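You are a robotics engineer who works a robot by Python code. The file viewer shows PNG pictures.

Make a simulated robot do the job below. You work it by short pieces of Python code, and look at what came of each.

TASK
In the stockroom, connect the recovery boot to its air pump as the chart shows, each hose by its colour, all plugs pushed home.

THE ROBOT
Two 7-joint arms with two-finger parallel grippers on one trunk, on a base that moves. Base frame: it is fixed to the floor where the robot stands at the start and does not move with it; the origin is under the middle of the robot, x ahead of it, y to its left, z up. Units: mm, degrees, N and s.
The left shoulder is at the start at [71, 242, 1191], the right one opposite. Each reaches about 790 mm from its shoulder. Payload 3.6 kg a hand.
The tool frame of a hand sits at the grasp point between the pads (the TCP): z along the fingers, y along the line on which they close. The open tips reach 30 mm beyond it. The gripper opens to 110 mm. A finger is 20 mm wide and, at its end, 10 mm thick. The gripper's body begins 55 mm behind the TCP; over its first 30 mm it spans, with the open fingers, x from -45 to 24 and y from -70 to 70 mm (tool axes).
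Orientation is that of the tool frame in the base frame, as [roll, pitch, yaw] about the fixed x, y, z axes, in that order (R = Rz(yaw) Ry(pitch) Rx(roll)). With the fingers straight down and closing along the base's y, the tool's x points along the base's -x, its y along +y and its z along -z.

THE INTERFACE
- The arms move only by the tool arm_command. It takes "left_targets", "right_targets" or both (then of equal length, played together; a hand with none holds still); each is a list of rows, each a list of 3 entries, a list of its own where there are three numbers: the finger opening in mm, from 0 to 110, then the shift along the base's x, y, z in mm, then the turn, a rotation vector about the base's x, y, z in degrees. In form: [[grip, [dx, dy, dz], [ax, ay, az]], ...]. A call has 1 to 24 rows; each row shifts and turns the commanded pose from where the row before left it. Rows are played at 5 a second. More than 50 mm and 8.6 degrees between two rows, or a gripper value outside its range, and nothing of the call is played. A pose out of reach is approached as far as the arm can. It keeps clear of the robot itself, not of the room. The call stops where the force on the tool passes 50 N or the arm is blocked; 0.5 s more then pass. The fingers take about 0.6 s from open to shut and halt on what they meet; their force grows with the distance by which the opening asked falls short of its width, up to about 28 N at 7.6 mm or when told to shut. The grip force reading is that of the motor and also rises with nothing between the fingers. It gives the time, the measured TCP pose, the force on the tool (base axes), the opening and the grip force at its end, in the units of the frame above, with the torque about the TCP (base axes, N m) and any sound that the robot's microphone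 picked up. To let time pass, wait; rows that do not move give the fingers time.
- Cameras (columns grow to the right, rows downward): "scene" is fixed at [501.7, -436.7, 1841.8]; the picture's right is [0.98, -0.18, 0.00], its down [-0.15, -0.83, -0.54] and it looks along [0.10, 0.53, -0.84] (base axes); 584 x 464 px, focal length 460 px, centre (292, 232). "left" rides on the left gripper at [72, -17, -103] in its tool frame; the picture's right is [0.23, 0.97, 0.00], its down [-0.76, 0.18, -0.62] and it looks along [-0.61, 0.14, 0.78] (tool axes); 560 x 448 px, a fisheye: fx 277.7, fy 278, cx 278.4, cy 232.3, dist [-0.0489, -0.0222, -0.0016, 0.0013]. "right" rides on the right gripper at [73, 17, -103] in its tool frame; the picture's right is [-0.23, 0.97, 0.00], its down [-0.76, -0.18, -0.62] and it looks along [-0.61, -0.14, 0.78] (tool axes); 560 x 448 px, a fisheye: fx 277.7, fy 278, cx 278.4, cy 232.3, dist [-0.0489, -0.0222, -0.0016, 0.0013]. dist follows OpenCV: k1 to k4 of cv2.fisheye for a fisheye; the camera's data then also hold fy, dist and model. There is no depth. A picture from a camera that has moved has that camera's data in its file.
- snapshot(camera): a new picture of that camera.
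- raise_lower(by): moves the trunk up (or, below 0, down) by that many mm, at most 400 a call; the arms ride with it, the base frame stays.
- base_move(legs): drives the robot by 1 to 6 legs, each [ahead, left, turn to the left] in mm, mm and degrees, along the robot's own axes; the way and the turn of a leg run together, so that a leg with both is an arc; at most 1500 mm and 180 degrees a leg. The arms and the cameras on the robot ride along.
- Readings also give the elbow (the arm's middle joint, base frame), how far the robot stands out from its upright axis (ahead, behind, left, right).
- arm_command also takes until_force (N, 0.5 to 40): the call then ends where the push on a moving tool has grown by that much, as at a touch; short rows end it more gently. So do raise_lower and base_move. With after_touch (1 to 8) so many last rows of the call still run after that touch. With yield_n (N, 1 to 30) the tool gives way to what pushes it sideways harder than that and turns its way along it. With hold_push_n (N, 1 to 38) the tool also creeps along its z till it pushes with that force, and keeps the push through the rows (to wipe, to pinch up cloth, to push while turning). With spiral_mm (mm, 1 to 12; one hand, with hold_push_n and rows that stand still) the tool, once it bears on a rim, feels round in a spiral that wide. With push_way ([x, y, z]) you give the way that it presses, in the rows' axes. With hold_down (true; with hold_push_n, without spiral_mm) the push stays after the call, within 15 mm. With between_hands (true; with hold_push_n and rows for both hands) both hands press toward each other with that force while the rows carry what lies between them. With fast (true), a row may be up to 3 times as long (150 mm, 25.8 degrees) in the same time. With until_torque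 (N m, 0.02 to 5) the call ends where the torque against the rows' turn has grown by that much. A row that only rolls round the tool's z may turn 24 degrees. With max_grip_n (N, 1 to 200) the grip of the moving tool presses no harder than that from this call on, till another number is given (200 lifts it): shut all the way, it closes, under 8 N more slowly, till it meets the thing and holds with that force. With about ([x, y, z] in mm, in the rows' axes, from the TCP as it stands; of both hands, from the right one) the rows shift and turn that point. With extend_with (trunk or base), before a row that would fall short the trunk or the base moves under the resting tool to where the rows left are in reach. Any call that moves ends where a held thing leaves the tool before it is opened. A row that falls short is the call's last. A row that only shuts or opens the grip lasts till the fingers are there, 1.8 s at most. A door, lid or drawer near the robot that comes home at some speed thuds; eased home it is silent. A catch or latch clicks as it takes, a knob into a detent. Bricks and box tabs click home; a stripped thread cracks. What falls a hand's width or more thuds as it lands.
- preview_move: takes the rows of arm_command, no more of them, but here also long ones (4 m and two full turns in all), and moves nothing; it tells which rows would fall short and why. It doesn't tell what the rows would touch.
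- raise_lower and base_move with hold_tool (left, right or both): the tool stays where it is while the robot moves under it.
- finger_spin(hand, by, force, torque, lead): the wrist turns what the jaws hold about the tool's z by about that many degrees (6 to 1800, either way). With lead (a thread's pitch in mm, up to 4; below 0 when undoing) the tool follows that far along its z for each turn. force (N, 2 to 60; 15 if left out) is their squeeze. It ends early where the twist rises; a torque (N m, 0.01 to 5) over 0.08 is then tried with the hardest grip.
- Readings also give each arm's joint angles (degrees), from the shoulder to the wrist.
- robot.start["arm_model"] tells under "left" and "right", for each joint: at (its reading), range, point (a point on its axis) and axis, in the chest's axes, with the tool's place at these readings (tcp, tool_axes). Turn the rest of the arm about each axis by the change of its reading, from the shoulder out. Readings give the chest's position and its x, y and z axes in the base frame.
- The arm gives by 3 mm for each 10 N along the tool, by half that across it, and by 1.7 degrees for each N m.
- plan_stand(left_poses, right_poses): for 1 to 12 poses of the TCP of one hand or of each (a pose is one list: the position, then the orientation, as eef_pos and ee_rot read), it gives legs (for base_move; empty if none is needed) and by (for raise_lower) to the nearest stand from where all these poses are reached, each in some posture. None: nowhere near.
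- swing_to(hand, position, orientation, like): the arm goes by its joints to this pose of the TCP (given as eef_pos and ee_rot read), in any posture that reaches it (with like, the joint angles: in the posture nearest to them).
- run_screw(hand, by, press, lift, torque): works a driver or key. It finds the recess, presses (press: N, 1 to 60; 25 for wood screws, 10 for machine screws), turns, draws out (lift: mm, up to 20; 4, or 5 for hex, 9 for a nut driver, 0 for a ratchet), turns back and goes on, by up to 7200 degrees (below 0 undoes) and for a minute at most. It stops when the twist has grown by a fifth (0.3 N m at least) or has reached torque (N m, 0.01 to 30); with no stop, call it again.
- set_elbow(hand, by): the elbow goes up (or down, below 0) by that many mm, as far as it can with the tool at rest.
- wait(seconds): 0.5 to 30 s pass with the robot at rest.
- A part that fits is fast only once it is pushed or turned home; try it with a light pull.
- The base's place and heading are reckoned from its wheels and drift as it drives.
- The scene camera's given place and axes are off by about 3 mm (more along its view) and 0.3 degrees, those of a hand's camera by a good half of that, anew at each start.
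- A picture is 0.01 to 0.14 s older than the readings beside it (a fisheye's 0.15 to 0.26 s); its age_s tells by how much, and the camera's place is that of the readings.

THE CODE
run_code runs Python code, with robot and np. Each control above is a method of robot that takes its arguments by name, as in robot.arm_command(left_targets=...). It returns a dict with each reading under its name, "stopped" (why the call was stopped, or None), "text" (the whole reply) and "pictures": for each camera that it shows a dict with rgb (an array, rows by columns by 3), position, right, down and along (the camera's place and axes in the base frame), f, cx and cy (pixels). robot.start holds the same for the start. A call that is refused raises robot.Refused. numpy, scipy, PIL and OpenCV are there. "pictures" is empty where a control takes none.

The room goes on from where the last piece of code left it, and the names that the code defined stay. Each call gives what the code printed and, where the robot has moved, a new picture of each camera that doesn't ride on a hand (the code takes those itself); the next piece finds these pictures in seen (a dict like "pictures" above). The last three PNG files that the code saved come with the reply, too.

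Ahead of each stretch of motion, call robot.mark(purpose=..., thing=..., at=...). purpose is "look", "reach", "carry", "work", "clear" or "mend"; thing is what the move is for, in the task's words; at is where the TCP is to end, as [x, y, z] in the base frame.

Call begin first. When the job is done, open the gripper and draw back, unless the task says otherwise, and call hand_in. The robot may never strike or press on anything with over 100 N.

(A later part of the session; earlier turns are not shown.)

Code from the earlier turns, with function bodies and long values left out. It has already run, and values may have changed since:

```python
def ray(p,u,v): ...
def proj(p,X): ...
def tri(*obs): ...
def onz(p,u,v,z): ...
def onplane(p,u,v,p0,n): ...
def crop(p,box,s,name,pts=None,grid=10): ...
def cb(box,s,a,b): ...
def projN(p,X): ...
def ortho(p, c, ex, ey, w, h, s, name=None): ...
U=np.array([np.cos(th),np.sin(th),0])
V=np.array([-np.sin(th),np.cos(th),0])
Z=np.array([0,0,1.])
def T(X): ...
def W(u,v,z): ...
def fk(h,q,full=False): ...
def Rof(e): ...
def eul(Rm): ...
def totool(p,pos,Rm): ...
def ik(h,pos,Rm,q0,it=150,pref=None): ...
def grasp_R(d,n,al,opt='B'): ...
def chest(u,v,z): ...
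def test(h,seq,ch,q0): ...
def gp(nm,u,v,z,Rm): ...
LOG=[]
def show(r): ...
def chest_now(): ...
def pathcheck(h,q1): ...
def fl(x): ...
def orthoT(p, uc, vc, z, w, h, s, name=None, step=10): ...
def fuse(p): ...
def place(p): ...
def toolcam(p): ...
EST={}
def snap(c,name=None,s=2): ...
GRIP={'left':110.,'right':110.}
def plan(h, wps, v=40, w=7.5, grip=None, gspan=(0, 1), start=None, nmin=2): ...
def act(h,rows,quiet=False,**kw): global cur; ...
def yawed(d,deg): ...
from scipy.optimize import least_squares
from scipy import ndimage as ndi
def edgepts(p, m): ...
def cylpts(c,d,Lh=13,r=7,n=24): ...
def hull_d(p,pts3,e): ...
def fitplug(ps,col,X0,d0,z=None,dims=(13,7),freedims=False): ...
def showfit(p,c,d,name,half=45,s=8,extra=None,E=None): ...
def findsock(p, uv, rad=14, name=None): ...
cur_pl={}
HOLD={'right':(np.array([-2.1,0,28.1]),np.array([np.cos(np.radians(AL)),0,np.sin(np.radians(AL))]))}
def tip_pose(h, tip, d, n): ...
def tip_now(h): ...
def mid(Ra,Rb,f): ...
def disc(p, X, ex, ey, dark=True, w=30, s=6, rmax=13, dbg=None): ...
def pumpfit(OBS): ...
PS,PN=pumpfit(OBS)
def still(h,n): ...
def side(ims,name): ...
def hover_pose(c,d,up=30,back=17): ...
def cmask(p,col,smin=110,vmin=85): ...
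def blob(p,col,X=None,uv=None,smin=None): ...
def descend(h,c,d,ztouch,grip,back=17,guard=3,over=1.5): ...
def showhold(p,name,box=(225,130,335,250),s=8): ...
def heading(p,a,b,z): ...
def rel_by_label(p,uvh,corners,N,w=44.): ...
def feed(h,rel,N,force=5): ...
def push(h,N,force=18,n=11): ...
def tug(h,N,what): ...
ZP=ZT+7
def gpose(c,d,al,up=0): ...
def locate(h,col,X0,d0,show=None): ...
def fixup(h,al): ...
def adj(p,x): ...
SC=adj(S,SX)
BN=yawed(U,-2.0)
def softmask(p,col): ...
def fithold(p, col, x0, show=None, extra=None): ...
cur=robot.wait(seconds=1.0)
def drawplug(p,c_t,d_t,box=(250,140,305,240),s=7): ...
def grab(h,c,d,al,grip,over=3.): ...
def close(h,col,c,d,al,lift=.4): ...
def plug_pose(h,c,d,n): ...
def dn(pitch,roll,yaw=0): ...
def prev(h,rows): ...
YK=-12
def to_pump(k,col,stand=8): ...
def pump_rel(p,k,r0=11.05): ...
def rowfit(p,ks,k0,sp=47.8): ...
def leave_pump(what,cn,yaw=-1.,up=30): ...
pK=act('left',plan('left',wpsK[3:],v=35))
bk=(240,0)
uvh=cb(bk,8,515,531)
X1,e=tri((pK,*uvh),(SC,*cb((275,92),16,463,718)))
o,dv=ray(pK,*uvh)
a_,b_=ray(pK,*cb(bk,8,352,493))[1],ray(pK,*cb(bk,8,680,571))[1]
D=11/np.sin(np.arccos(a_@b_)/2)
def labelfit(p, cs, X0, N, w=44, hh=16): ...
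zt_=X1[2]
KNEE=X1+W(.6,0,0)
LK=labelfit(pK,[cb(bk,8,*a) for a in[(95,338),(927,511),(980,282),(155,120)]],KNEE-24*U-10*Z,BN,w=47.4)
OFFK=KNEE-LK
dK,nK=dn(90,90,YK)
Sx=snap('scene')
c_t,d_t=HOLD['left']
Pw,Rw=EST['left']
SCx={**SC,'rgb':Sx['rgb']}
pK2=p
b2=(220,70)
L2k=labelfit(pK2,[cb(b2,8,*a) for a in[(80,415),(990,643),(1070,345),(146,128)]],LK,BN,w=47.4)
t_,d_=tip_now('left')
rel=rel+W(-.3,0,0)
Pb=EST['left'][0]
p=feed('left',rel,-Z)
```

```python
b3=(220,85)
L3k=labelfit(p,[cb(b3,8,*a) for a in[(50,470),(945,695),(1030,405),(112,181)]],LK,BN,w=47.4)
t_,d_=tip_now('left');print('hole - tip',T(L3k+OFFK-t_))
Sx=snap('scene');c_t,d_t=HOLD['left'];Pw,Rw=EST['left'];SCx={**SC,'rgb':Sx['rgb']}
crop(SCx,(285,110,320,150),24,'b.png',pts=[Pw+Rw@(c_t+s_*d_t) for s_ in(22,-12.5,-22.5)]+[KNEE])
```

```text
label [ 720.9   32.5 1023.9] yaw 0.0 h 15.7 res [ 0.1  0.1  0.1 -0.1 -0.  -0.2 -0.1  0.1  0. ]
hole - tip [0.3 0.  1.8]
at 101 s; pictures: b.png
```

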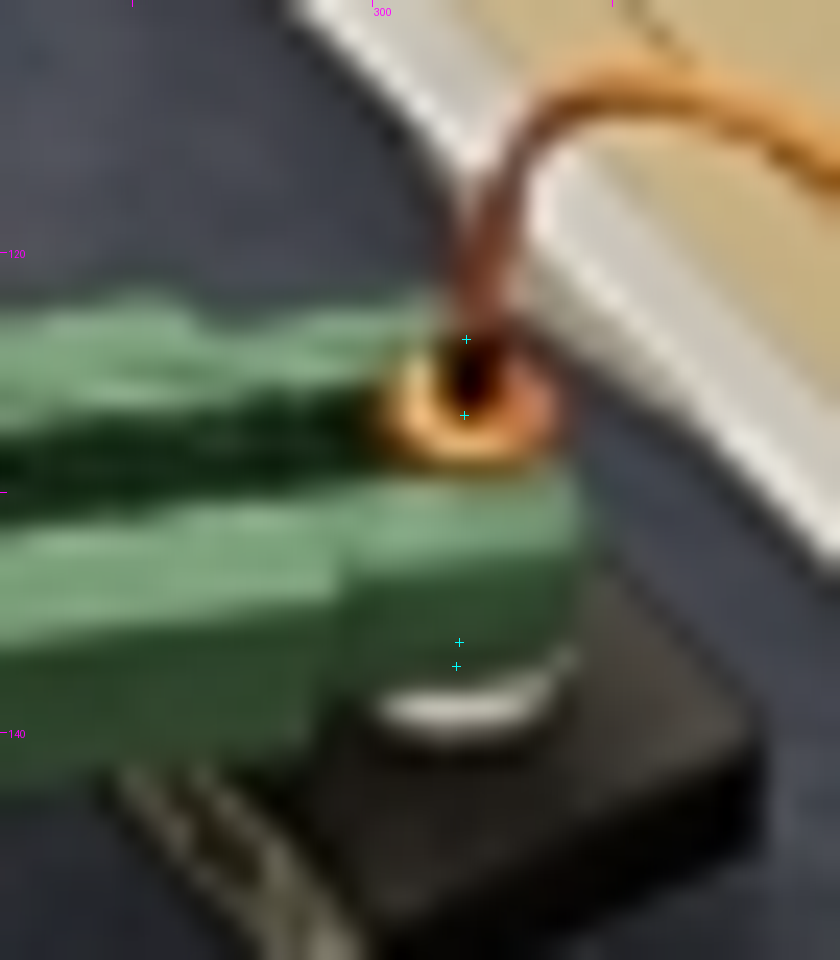

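```python
p=push('left',-Z,n=12)
crop(p,(220,100,360,230),8,'a.png')
```

```text
left n 12 stopped: None t 104.0 | uvz [ 726.1   36.6 1052.2] F [-2.5  0.3 16. ] grip 13.4 28.1 q [ 76.   7. -76.  76.  10. -65.  94.]
   ["left joints allow a turn about the tool's z of: [330.0, -130.0]", 'heard: snap']
moved [-0.6 -0.2 -9.1]
at 104 s; pictures: scene, a.png
```

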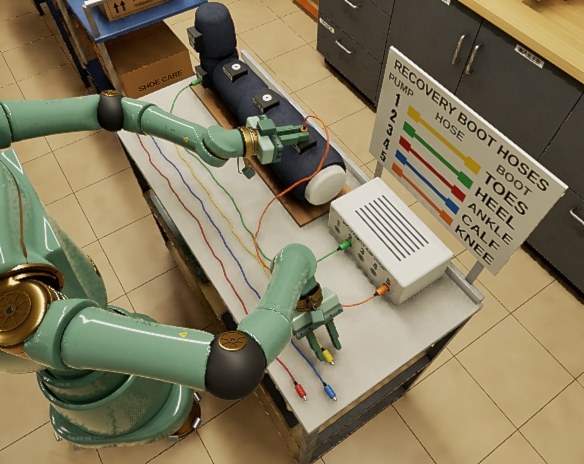

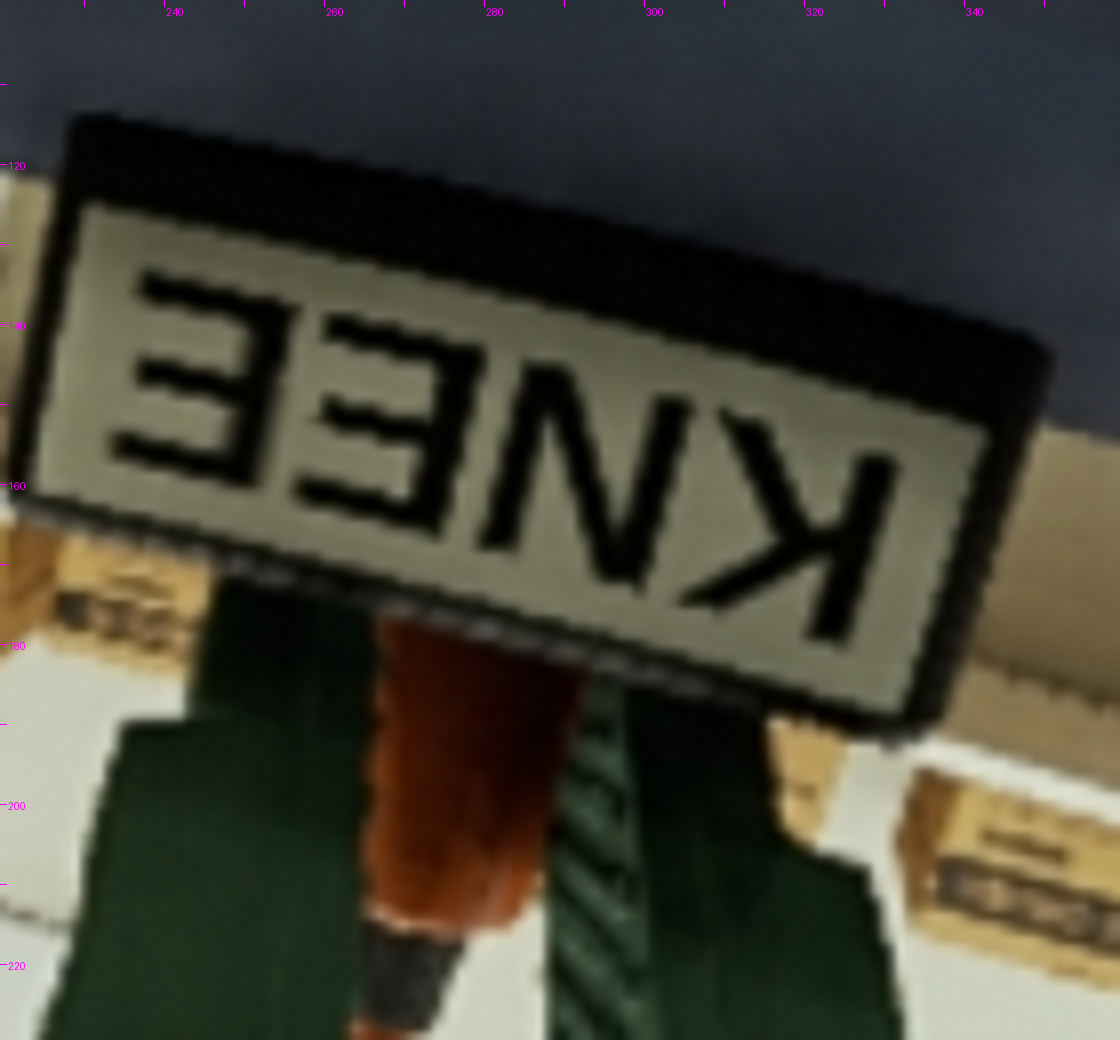

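```python
def tug(h,N,what,box=(230,125,335,230)):
    robot.mark(purpose='work',thing='light pull on '+what,at=fl(EST[h][0]))
    f0=max(0,-np.array(cur[h+'_force'])@N);Pb=EST[h][0];before=[p for p in LOG if p['cam']==h][-1]
    steps=[2.]*int(max(0,f0-5)*.5//2)+[1.1]*int(np.ceil(4+min(f0,7)*.65))
    p=act(h,[[0,fl(-N*s_),[0,0,0]] for s_ in steps],until_force=float(f0+3.5));print('moved',T(EST[h][0]-Pb))
    side([crop(before,box,6,None),crop(p,box,6,None)],'a.png');return p
p=tug('left',-Z,'orange hose plug in the KNEE socket')
```

```text
left n 11 stopped: None t 106.4 | uvz [ 726.7   37.4 1052.7] F [-3.1 -0.7 -7.4] grip 13.4 28.5 q [ 76.   7. -75.  77.  13. -66.  92.]
   ["left joints allow a turn about the tool's z of: [320.0, -140.0]"]
moved [0.6 0.8 0.5]
at 106 s; pictures: scene, a.png
```

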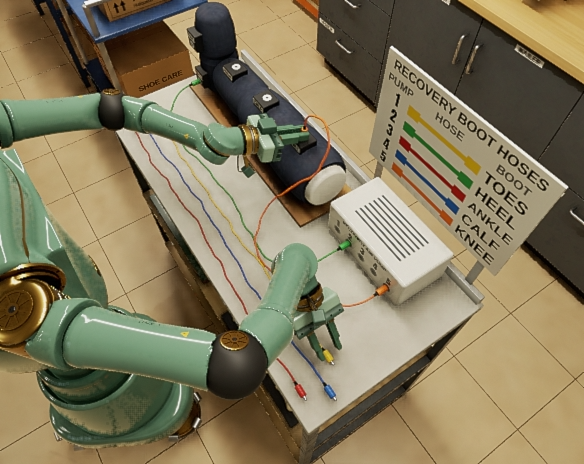

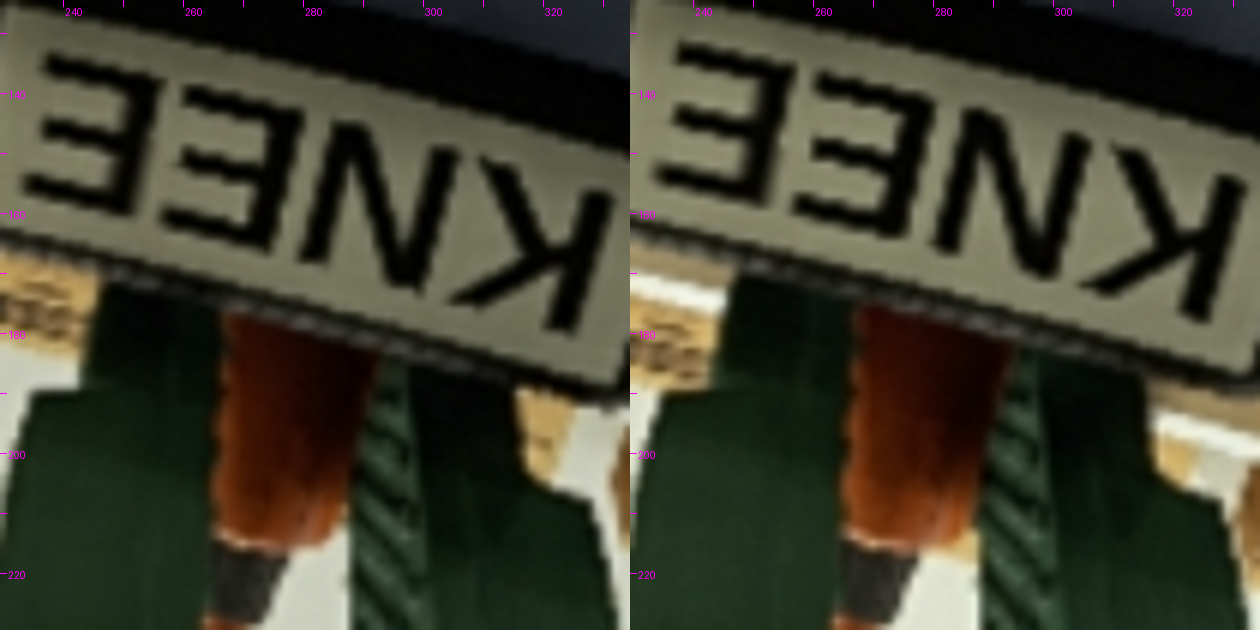

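```python
def leave_top(what,cn,yaw=0.,up=32,al=12,unload=2.5):
    p0,R0=EST['left'];hp=gpose(cn,yawed(V,yaw),al,up)
    robot.mark(purpose='clear',thing=what,at=fl(hp[0]));GRIP['left']=32.
    a=p0-55*R0[:,2];m=a*.45+hp[0]*.55;m[2]=1030;m2=a*.1+hp[0]*.9;m2[2]=965
    rows=[[32,[0,0,-unload],[0,0,0]]]+plan('left',[(a,R0),(m,mid(R0,hp[1],.5)),(m2,mid(R0,hp[1],.9)),hp],v=40,start=(p0-Z*0,R0))
    prev('left',rows);return act('left',rows)
p=leave_top('orange hose plug in the KNEE socket',cur_pl['fblue']+W(1,2,0),-.5)
Sx=snap('scene');crop(Sx,(170,40,400,330),4,'b.png');crop(p,(0,0,560,448),2,'a.png',grid=20)
```

```text
every row is in reach
left n 18 stopped: None t 110.4 | uvz [486.2 456.3 917.8] F [-0.4 -1.   0.3] grip 31.8 0.1 q [  85.   66.  -89.  108.  107. -108.  -13.]
   ["left joints allow a turn about the tool's z of: [160.0, -190.0]"]
at 110 s; pictures: scene, b.png, a.png
```

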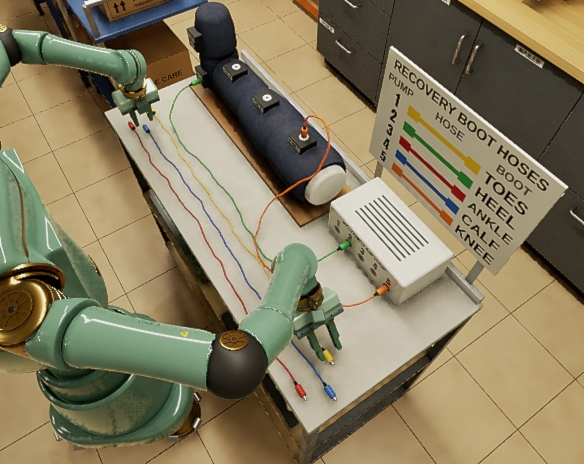

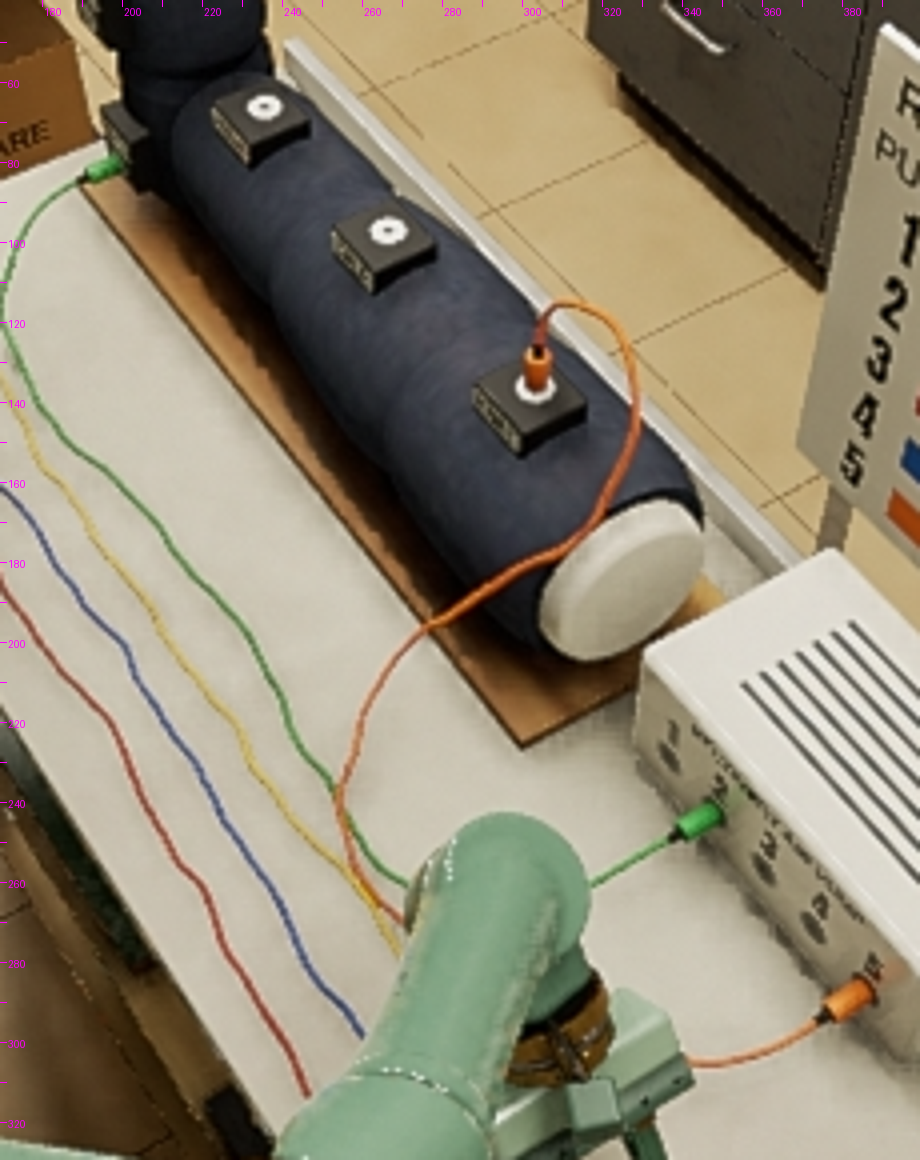

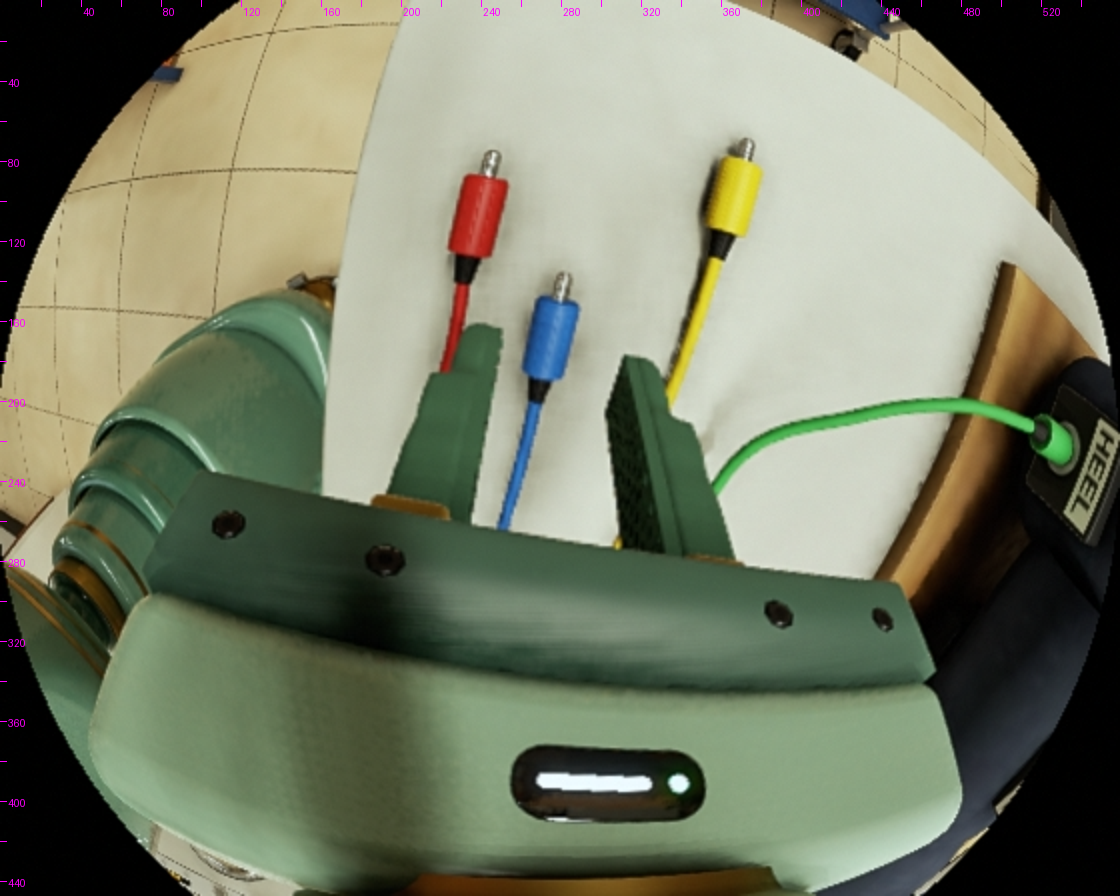

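```python
pl_=[q for q in LOG if q['cam']=='left'][-2]
crop(pl_,(0,0,560,448),2,'a.png',grid=20)
SCx={**SC,'rgb':Sx['rgb']}
m=cmask(pl_,'orange',120,60);m[:,235:]=0;dist=ndi.distance_transform_edt(~m)
for a in [(322,120),(327,131),(328,143),(325,156),(320,167),(314,174),(308,178),(299,182),(290,187),(282,192),(275,197),(266,208),(260,218)]:
    zs=np.arange(853,1200,1.);X=np.array([onz(SCx,*a,z) for z in zs]);u,v=projN(pl_,X);okk=(u>0)&(u<559)&(v>0)&(v<447)
    dd_=np.where(okk,dist[np.clip(v,0,447).astype(int),np.clip(u,0,559).astype(int)],99);i=np.nonzero(dd_<=dd_.min()+.5)[0]
    print(a,T(X[int(np.median(i))]),dd_.min(),len(i))
```

```text
(322, 120) [ 789.6   14.1 1082. ] 42.01190307520001 5
(327, 131) [ 789.9   -7.  1064. ] 3.605551275463989 3
(328, 143) [ 748.7  -62.4 1097. ] 0.0 3
(325, 156) [ 737.7  -69.4 1068. ] 0.0 3
(320, 167) [ 726.4  -68.6 1037. ] 0.0 9
(314, 174) [ 716.4  -60.9 1011. ] 0.0 10
(308, 178) [ 703.4  -55.7 1000. ] 0.0 11
(299, 182) [690.6 -37.5 975. ] 0.0 6
(290, 187) [667.2 -33.4 968. ] 23.40939982143925 1
(282, 192) [642.9 -35.2 968. ] 63.89053137985315 1
(275, 197) [618.6 -42.  974. ] 82.80096617793781 2
(266, 208) [ 566.   -89.3 1026. ] 99.0 346
(260, 218) [ 541.1 -104.2 1026. ] 99.0 347
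at 110 s; pictures: a.png
```

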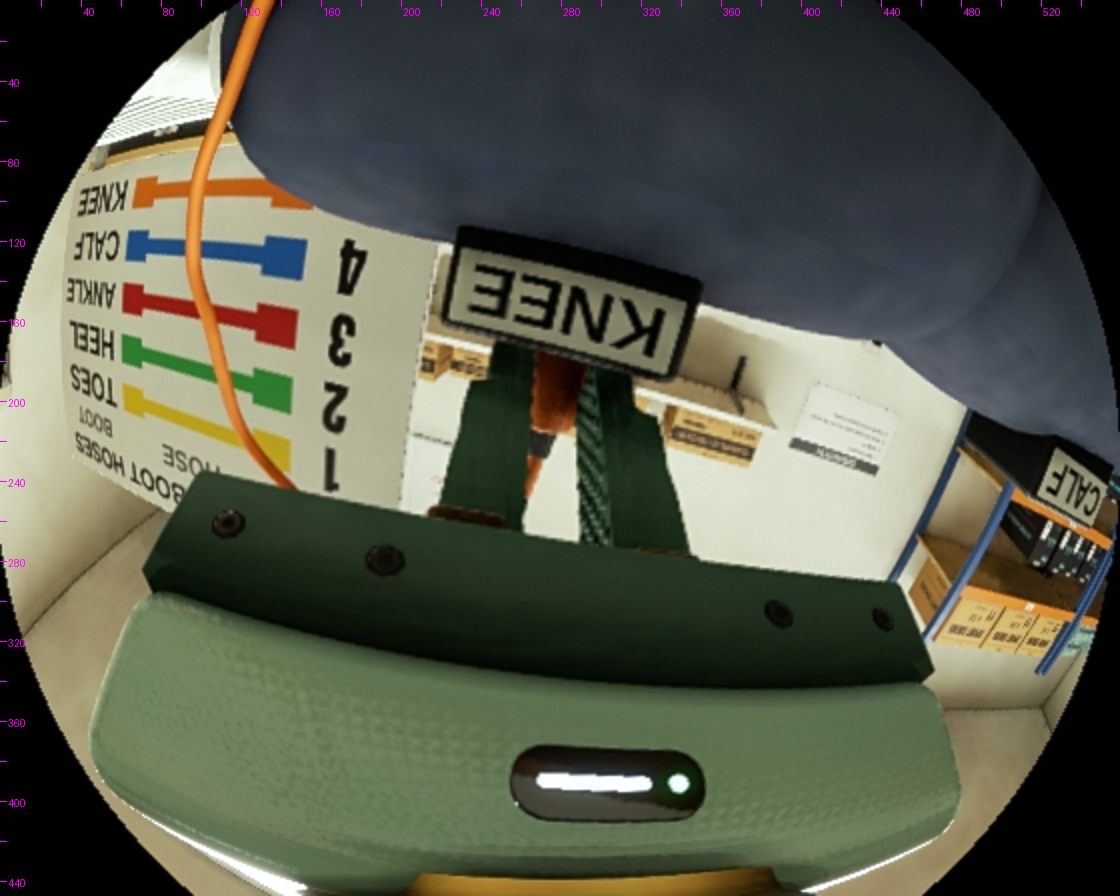

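```python
c,d,rms=locate('right','yellow',cur_pl['yellow'],-V,'c.png')
assert rms<2 and np.linalg.norm(c-cur_pl['yellow'])<8
robot.mark(purpose='reach',thing='yellow hose, pump-end plug',at=fl(gpose(c,d,40)[0]))
p=grab('right',c,d,40,32)
pGr=close('right','yellow',c,d,40)
```

```text
yellow [ 521.1 -392.   857.7] yaw -1.2 rms 1.55
right n 11 stopped: stopped in row 11 (right hand): the force on the tool changed by as much as was asked; the commanded pose now lies on the row's line, as far along as the tool got t 113.1 | uvz [ 522.3 -374.2  878.9] F [-0.6  0.1  1.9] grip 32.8 0.3 q [ 102.   50. -127.   94. -150.  105.  110.]
   ["right joints allow a turn about the tool's z of: [70.0, -290.0]", "stopped in row 11 (right hand): the force on the tool changed by as much as was asked; the commanded pose now lies on the row's line, as far along as the tool got"]
in tool: along 17.9 side 0.3 table 849.5 yaw 1.1 rms 1.65
right n 2 stopped: None t 114.1 | uvz [ 521.6 -374.1  879.4] F [-0.3 -0.7  1.6] grip 13.3 27.7 q [ 102.   50. -127.   94. -150.  105.  110.]
   ["right joints allow a turn about the tool's z of: [70.0, -290.0]"]
at 114 s; pictures: scene, c.png, b.png, a.png
```

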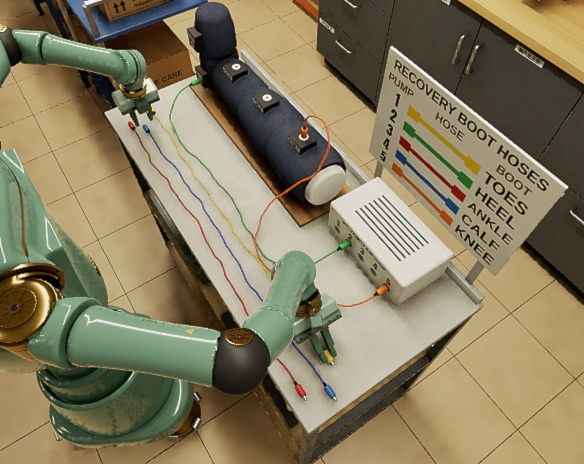

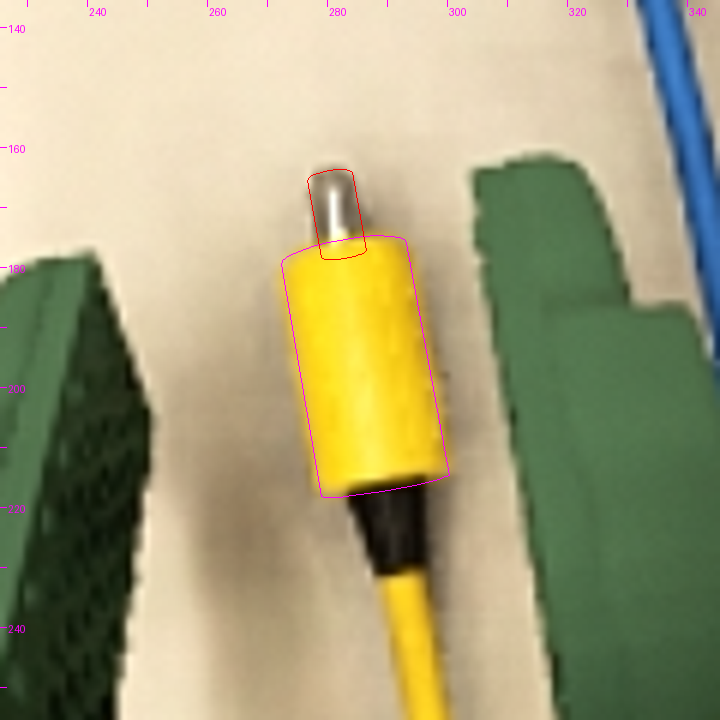

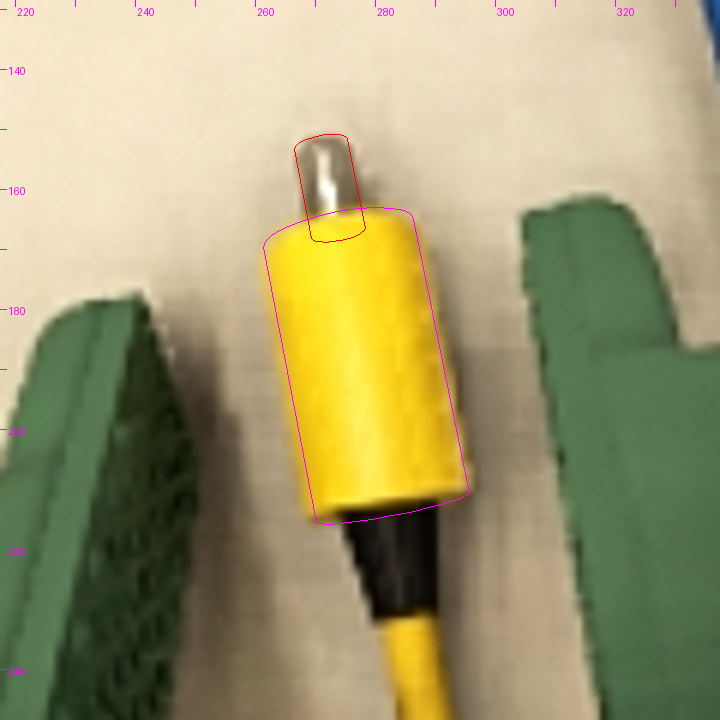

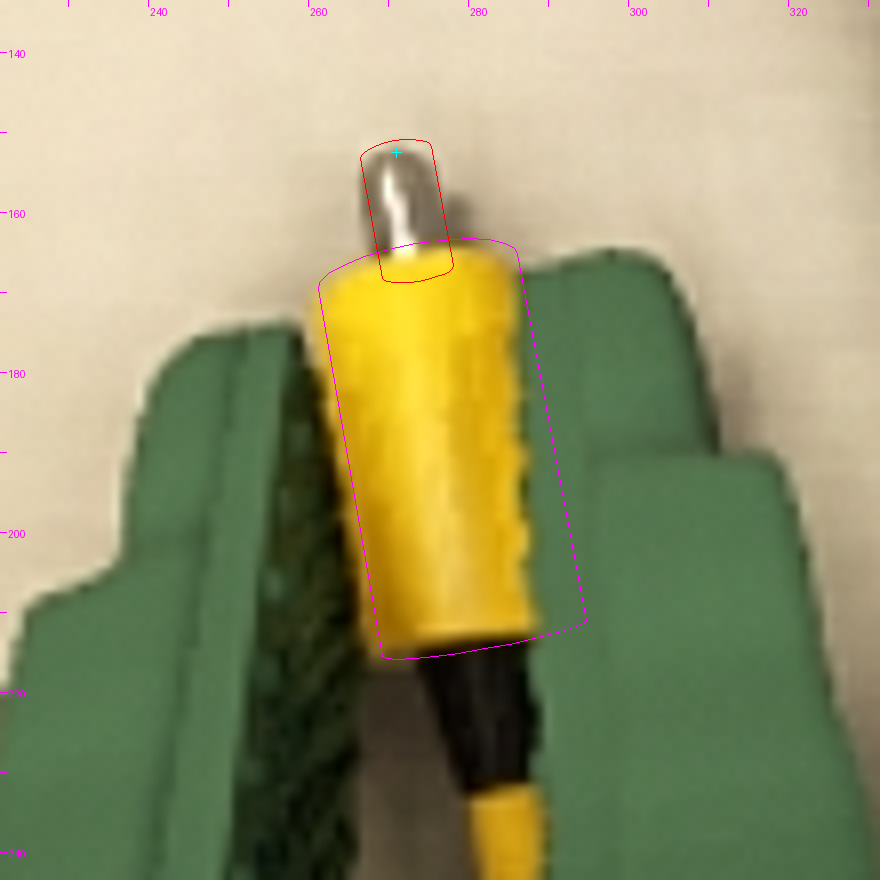

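```python
def to_pump(k,col,via,stand=8):
    p0,R0=EST['right'];tg=PS[k]+W(.6,1,0);pre=tip_pose('right',tg-stand*PN,PN,Z);far_=tip_pose('right',tg-26*PN+4*Z,PN,Z)
    robot.mark(purpose='carry',thing=f'{col} hose plug to pump socket {k}',at=fl(pre[0]+(stand+9)*PN))
    return [(p0+W(2,2,26),mid(R0,pre[1],.04))]+[(W(*a),mid(R0,pre[1],f)) for a,f in via]+[far_,pre]
w_=to_pump(1,'yellow',[((565,-285,936),.5),((630,-178,935),.93)]);rows=plan('right',w_,v=32);prev('right',rows)
p=act('right',rows)
t_,d_=tip_now('right')
side([crop(pGr,(235,110,315,250),6,None),crop(p,(235,110,315,250),6,None,pts=[t_,PS[1]])],'a.png');crop(p,(0,0,560,448),2,'b.png',grid=20)
Xr=rowfit(p,[1,3,4],1);print('rel',T(Xr-t_))
```

```text
every row is in reach
right n 15 stopped: None t 117.5 | uvz [ 678.1 -153.9  913.3] F [ 0.1 -0.3  0. ] grip 13.3 28.2 q [ 103.   37. -121.   90. -146.   52.   67.]
   ["right joints allow a turn about the tool's z of: [130.0, -260.0]"]
row fit [ 726.5 -156.8  889. ] yaw -1.10 res [-0.   0.1  0.1 -0.  -0.1 -0.  -0.2] radii [np.float64(11.09), np.float64(11.12), np.float64(11.02)]
rel [ 8.7 -2.4 -1.4]
at 118 s; pictures: scene, a.png, b.png
```

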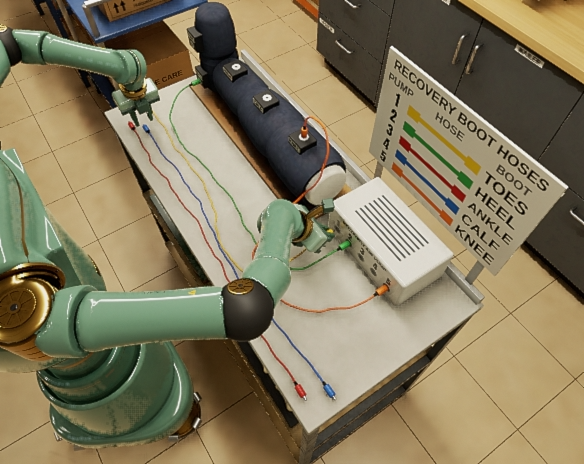

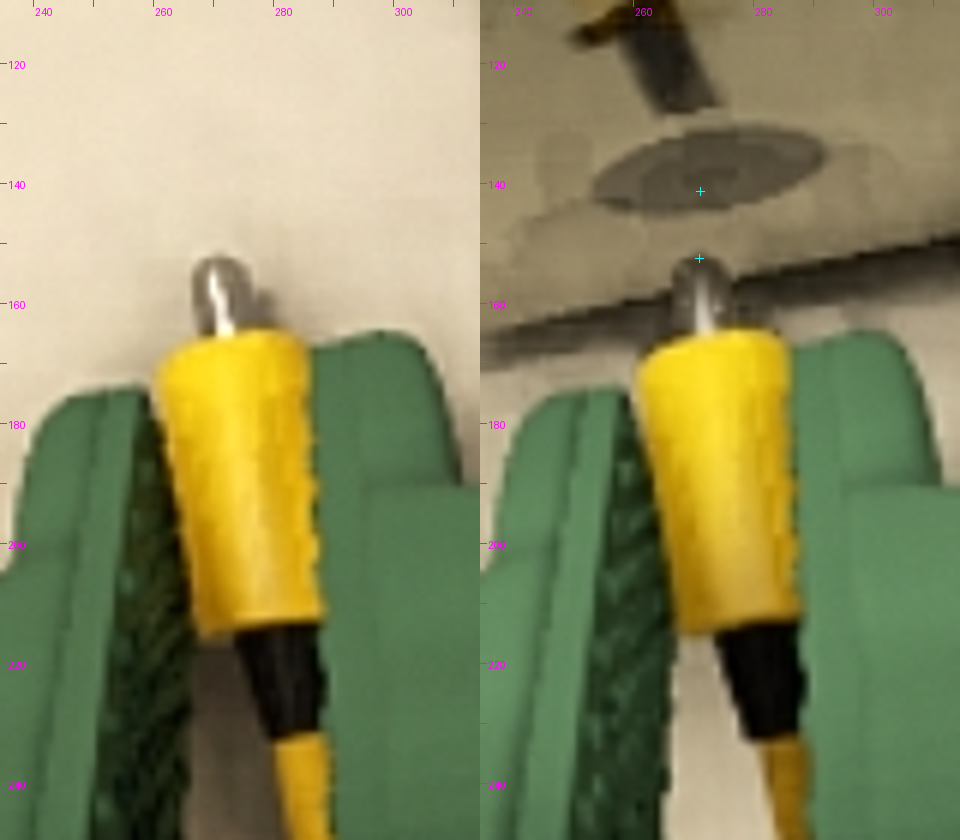

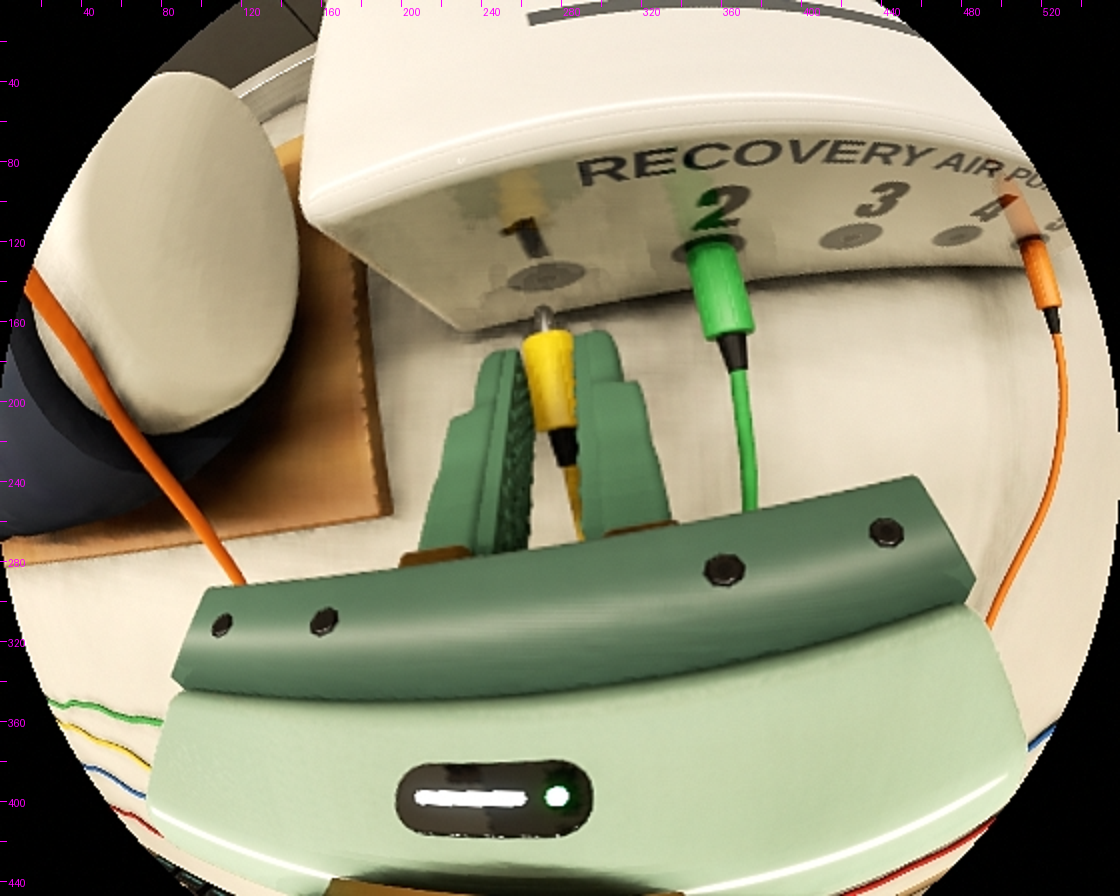

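```python
robot.mark(purpose='work',thing='push yellow hose plug home in pump socket 1',at=fl(EST['right'][0]+17*PN))
Pb=EST['right'][0]
p=feed('right',Xr-t_+Z*.3,PN);print('moved',T(EST['right'][0]-Pb))
crop(p,(230,115,320,215),10,'a.png',pts=[tip_now('right')[0]])
t_,d_=tip_now('right');Xr=rowfit(p,[1,3,4],1);print('rel',T(Xr-t_))
```

```text
right n 12 stopped: stopped in row 8 (right hand): the force on the tool changed by as much as was asked; the commanded pose now lies on the row's line, as far along as the tool got t 119.6 | uvz [ 685.  -156.3  913.8] F [ 0.3 -0.9  2.9] grip 13.3 27.8 q [ 102.   36. -121.   88. -144.   51.   66.]
   ["right joints allow a turn about the tool's z of: [140.0, -260.0]", "stopped in row 8 (right hand): the force on the tool changed by as much as was asked; the commanded pose now lies on the row's line, as far along as the tool got"]
moved [ 7.  -2.4  0.6]
row fit [ 724.4 -156.5  890.4] yaw -1.37 res [ 0.   0.2  0.1 -0.3 -0.1  0.1 -0.5] radii [np.float64(8.75), np.float64(11.07), np.float64(10.94)]
rel [-0.4  0.4 -0.7]
at 120 s; pictures: scene, a.png
```

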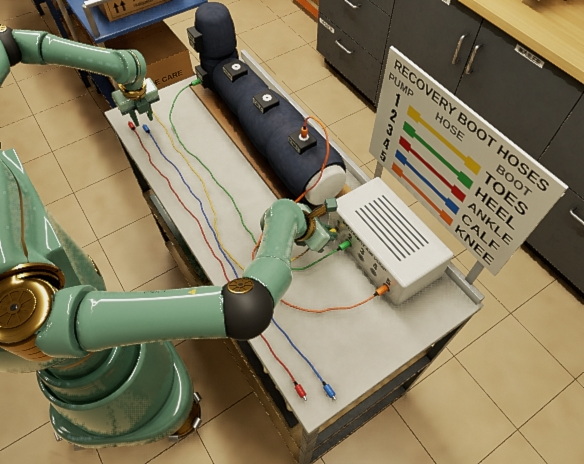

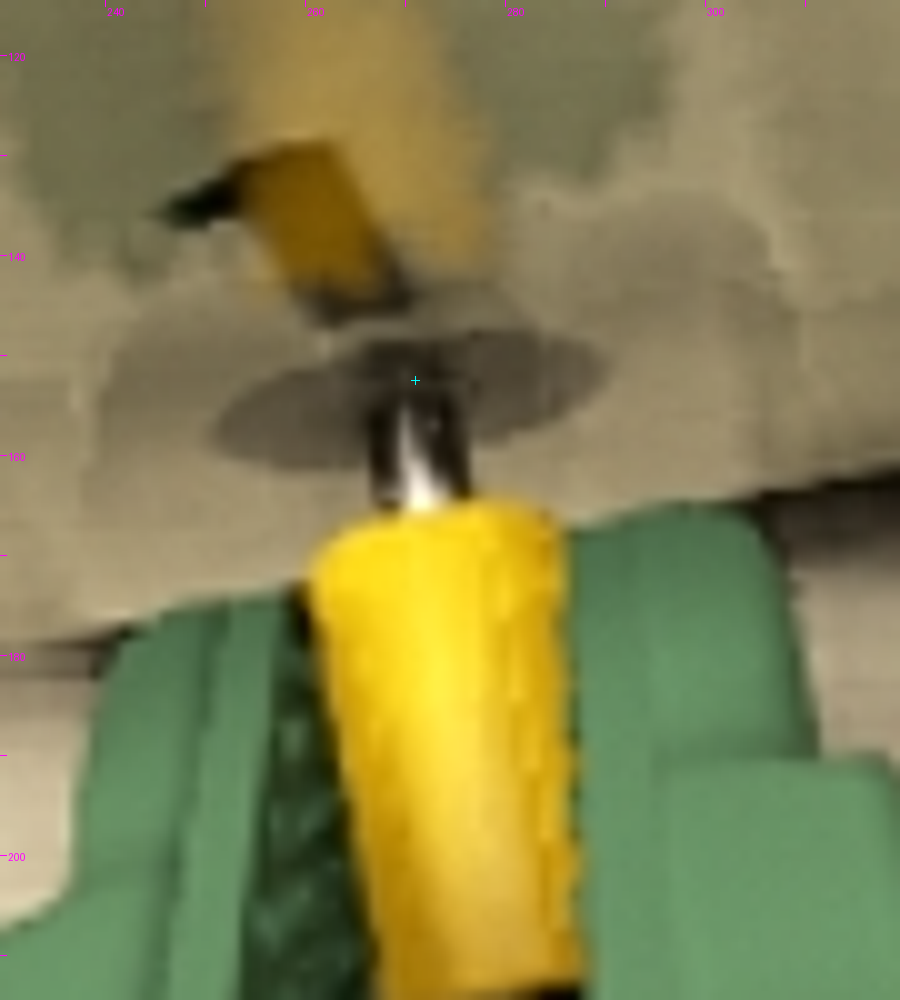

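```python
def push(h,N,force=18,n=12,first=None):
    Pb=EST[h][0];rows=([[0,fl(first),[0,0,0]]] if first is not None else [])+[[0,fl(N*1.5),[0,0,0]] for i in range(n)]
    p=act(h,rows,until_force=force);print('moved',T(EST[h][0]-Pb));return p
p=push('right',PN,first=W(.3,0,1.3))
crop(p,(230,125,320,225),10,'a.png',pts=[tip_now('right')[0]])
```

```text
right n 13 stopped: stopped in row 13 (right hand): the force on the tool changed by as much as was asked; the commanded pose now lies on the row's line, as far along as the tool got t 122.6 | uvz [ 693.3 -155.8  914.1] F [-5.4 -2.7  2.7] grip 13.3 28.3 q [ 102.   35. -120.   85. -141.   51.   64.]
   ["right joints allow a turn about the tool's z of: [140.0, -260.0]", 'heard: snap', "stopped in row 13 (right hand): the force on the tool changed by as much as was asked; the commanded pose now lies on the row's line, as far along as the tool got"]
moved [8.3 0.5 0.2]
at 123 s; pictures: scene, a.png
```

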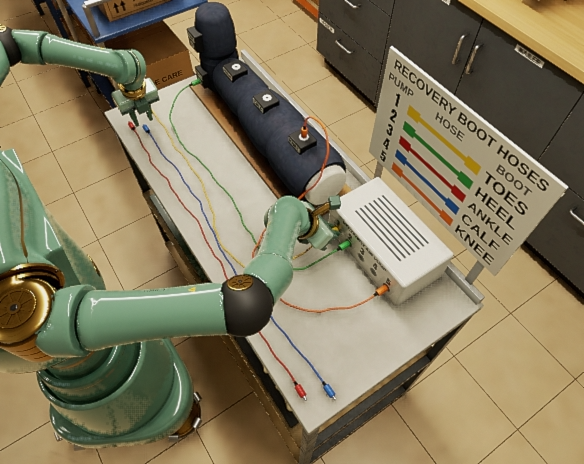

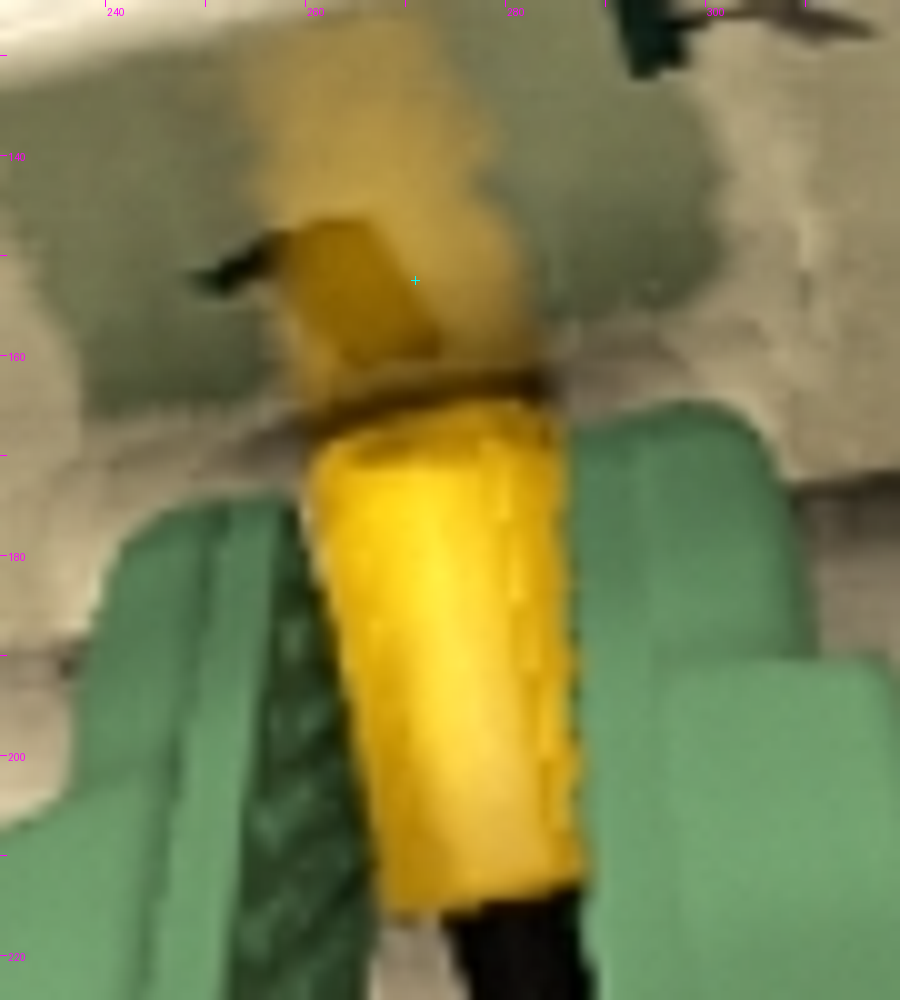

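```python
def tug(h,N,what,box=(230,125,335,230)):
    robot.mark(purpose='work',thing='light pull on '+what,at=fl(EST[h][0]))
    f0=max(0,-np.array(cur[h+'_force'])@N);Pb=EST[h][0];before=[p for p in LOG if p['cam']==h][-1]
    steps=[2.]*int(max(0,f0-5)*.5//2)+[1.1]*int(np.ceil(4+min(f0,6)*.5))
    p=act(h,[[0,fl(-N*s_),[0,0,0]] for s_ in steps],until_force=float(min(f0,3)+4));print('moved',T(EST[h][0]-Pb))
    side([crop(before,box,6,None),crop(p,box,6,None)],'a.png');return p
p=tug('right',PN,'yellow hose plug in pump socket 1')
Sx=snap('scene');SCx={**SC,'rgb':Sx['rgb']}
for k in('blue','red'):
    cen,m=blob(SCx,k,cur_pl[k]);print(k,T(onz(SCx,*cen,ZP)),T(cur_pl[k]))
```

```text
right n 7 stopped: stopped in row 7 (right hand): the force on the tool changed by as much as was asked; the commanded pose now lies on the row's line, as far along as the tool got t 124.5 | uvz [ 691.5 -156.5  912.9] F [ 2.8  1.9 -0.5] grip 13.3 27.6 q [ 102.   36. -120.   86. -144.   50.   65.]
   ["right joints allow a turn about the tool's z of: [140.0, -260.0]", "stopped in row 7 (right hand): the force on the tool changed by as much as was asked; the commanded pose now lies on the row's line, as far along as the tool got"]
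moved [-1.8 -0.7 -1.2]
blue [ 481.4 -451.7  857.7] [ 480.9 -452.2  857.4]
red [ 431.2 -417.7  857.7] [ 431.4 -418.3  857.4]
at 125 s; pictures: scene, a.png
```

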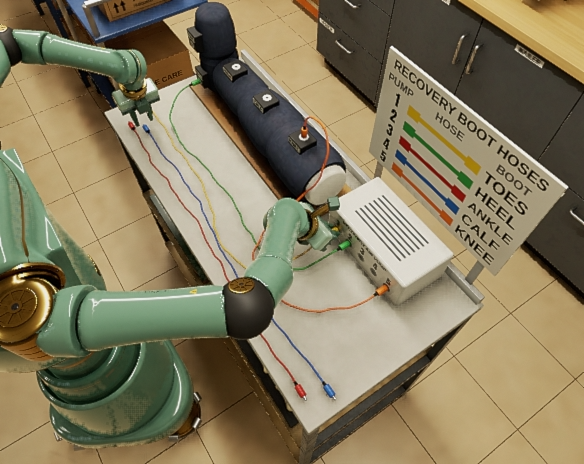

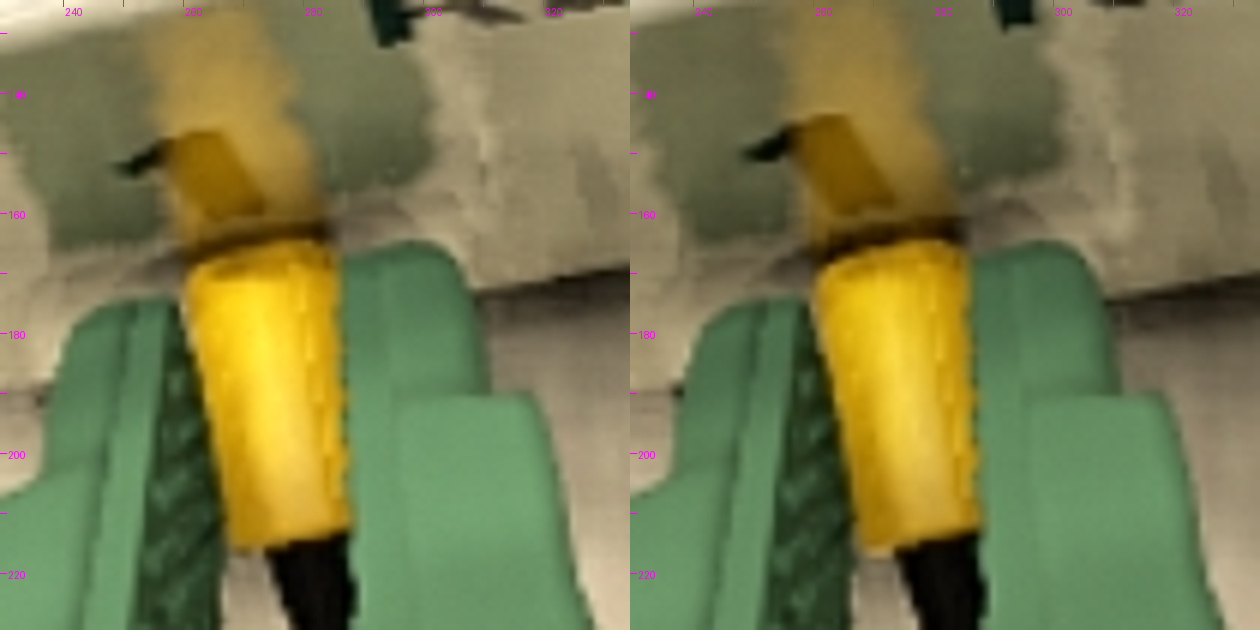

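```python
def leave_pump(what,cn,yaw=-1.,up=28,al=40):
    p0,R0=EST['right'];hp=gpose(cn,yawed(-V,yaw),al,up)
    m=(p0+hp[0])/2;m[2]=958;g0=GRIP['right'];GRIP['right']=30.
    rows=[[30,fl(PN*.6),[0,0,0]]]+plan('right',[(p0+W(-8,0,32),R0),(m,mid(R0,hp[1],.5)),hp],v=38)
    tx=robot.preview_move(right_targets=rows+[[30,[0,0,-up],[0,0,0]]])['text'];print(tx)
    if 'every row' not in tx: GRIP['right']=g0;return None
    robot.mark(purpose='clear',thing=what,at=fl(hp[0]))
    return act('right',rows)
p=leave_pump('yellow hose plug in pump socket 1',cur_pl['blue'],-1.5)
if p: crop(p,(0,0,560,448),2,'a.png',grid=20)
Sx=snap('scene');crop(Sx,(170,100,410,340),4,'b.png')
```

```text
every row is in reach
right n 15 stopped: None t 128.2 | uvz [ 481.1 -434.3  908.9] F [ 0.6  0.2 -1.3] grip 30.4 0.0 q [ 109.   64. -131.  102. -154.  105.  105.]
   ["right joints allow a turn about the tool's z of: [70.0, -280.0]"]
at 128 s; pictures: scene, a.png, b.png
```

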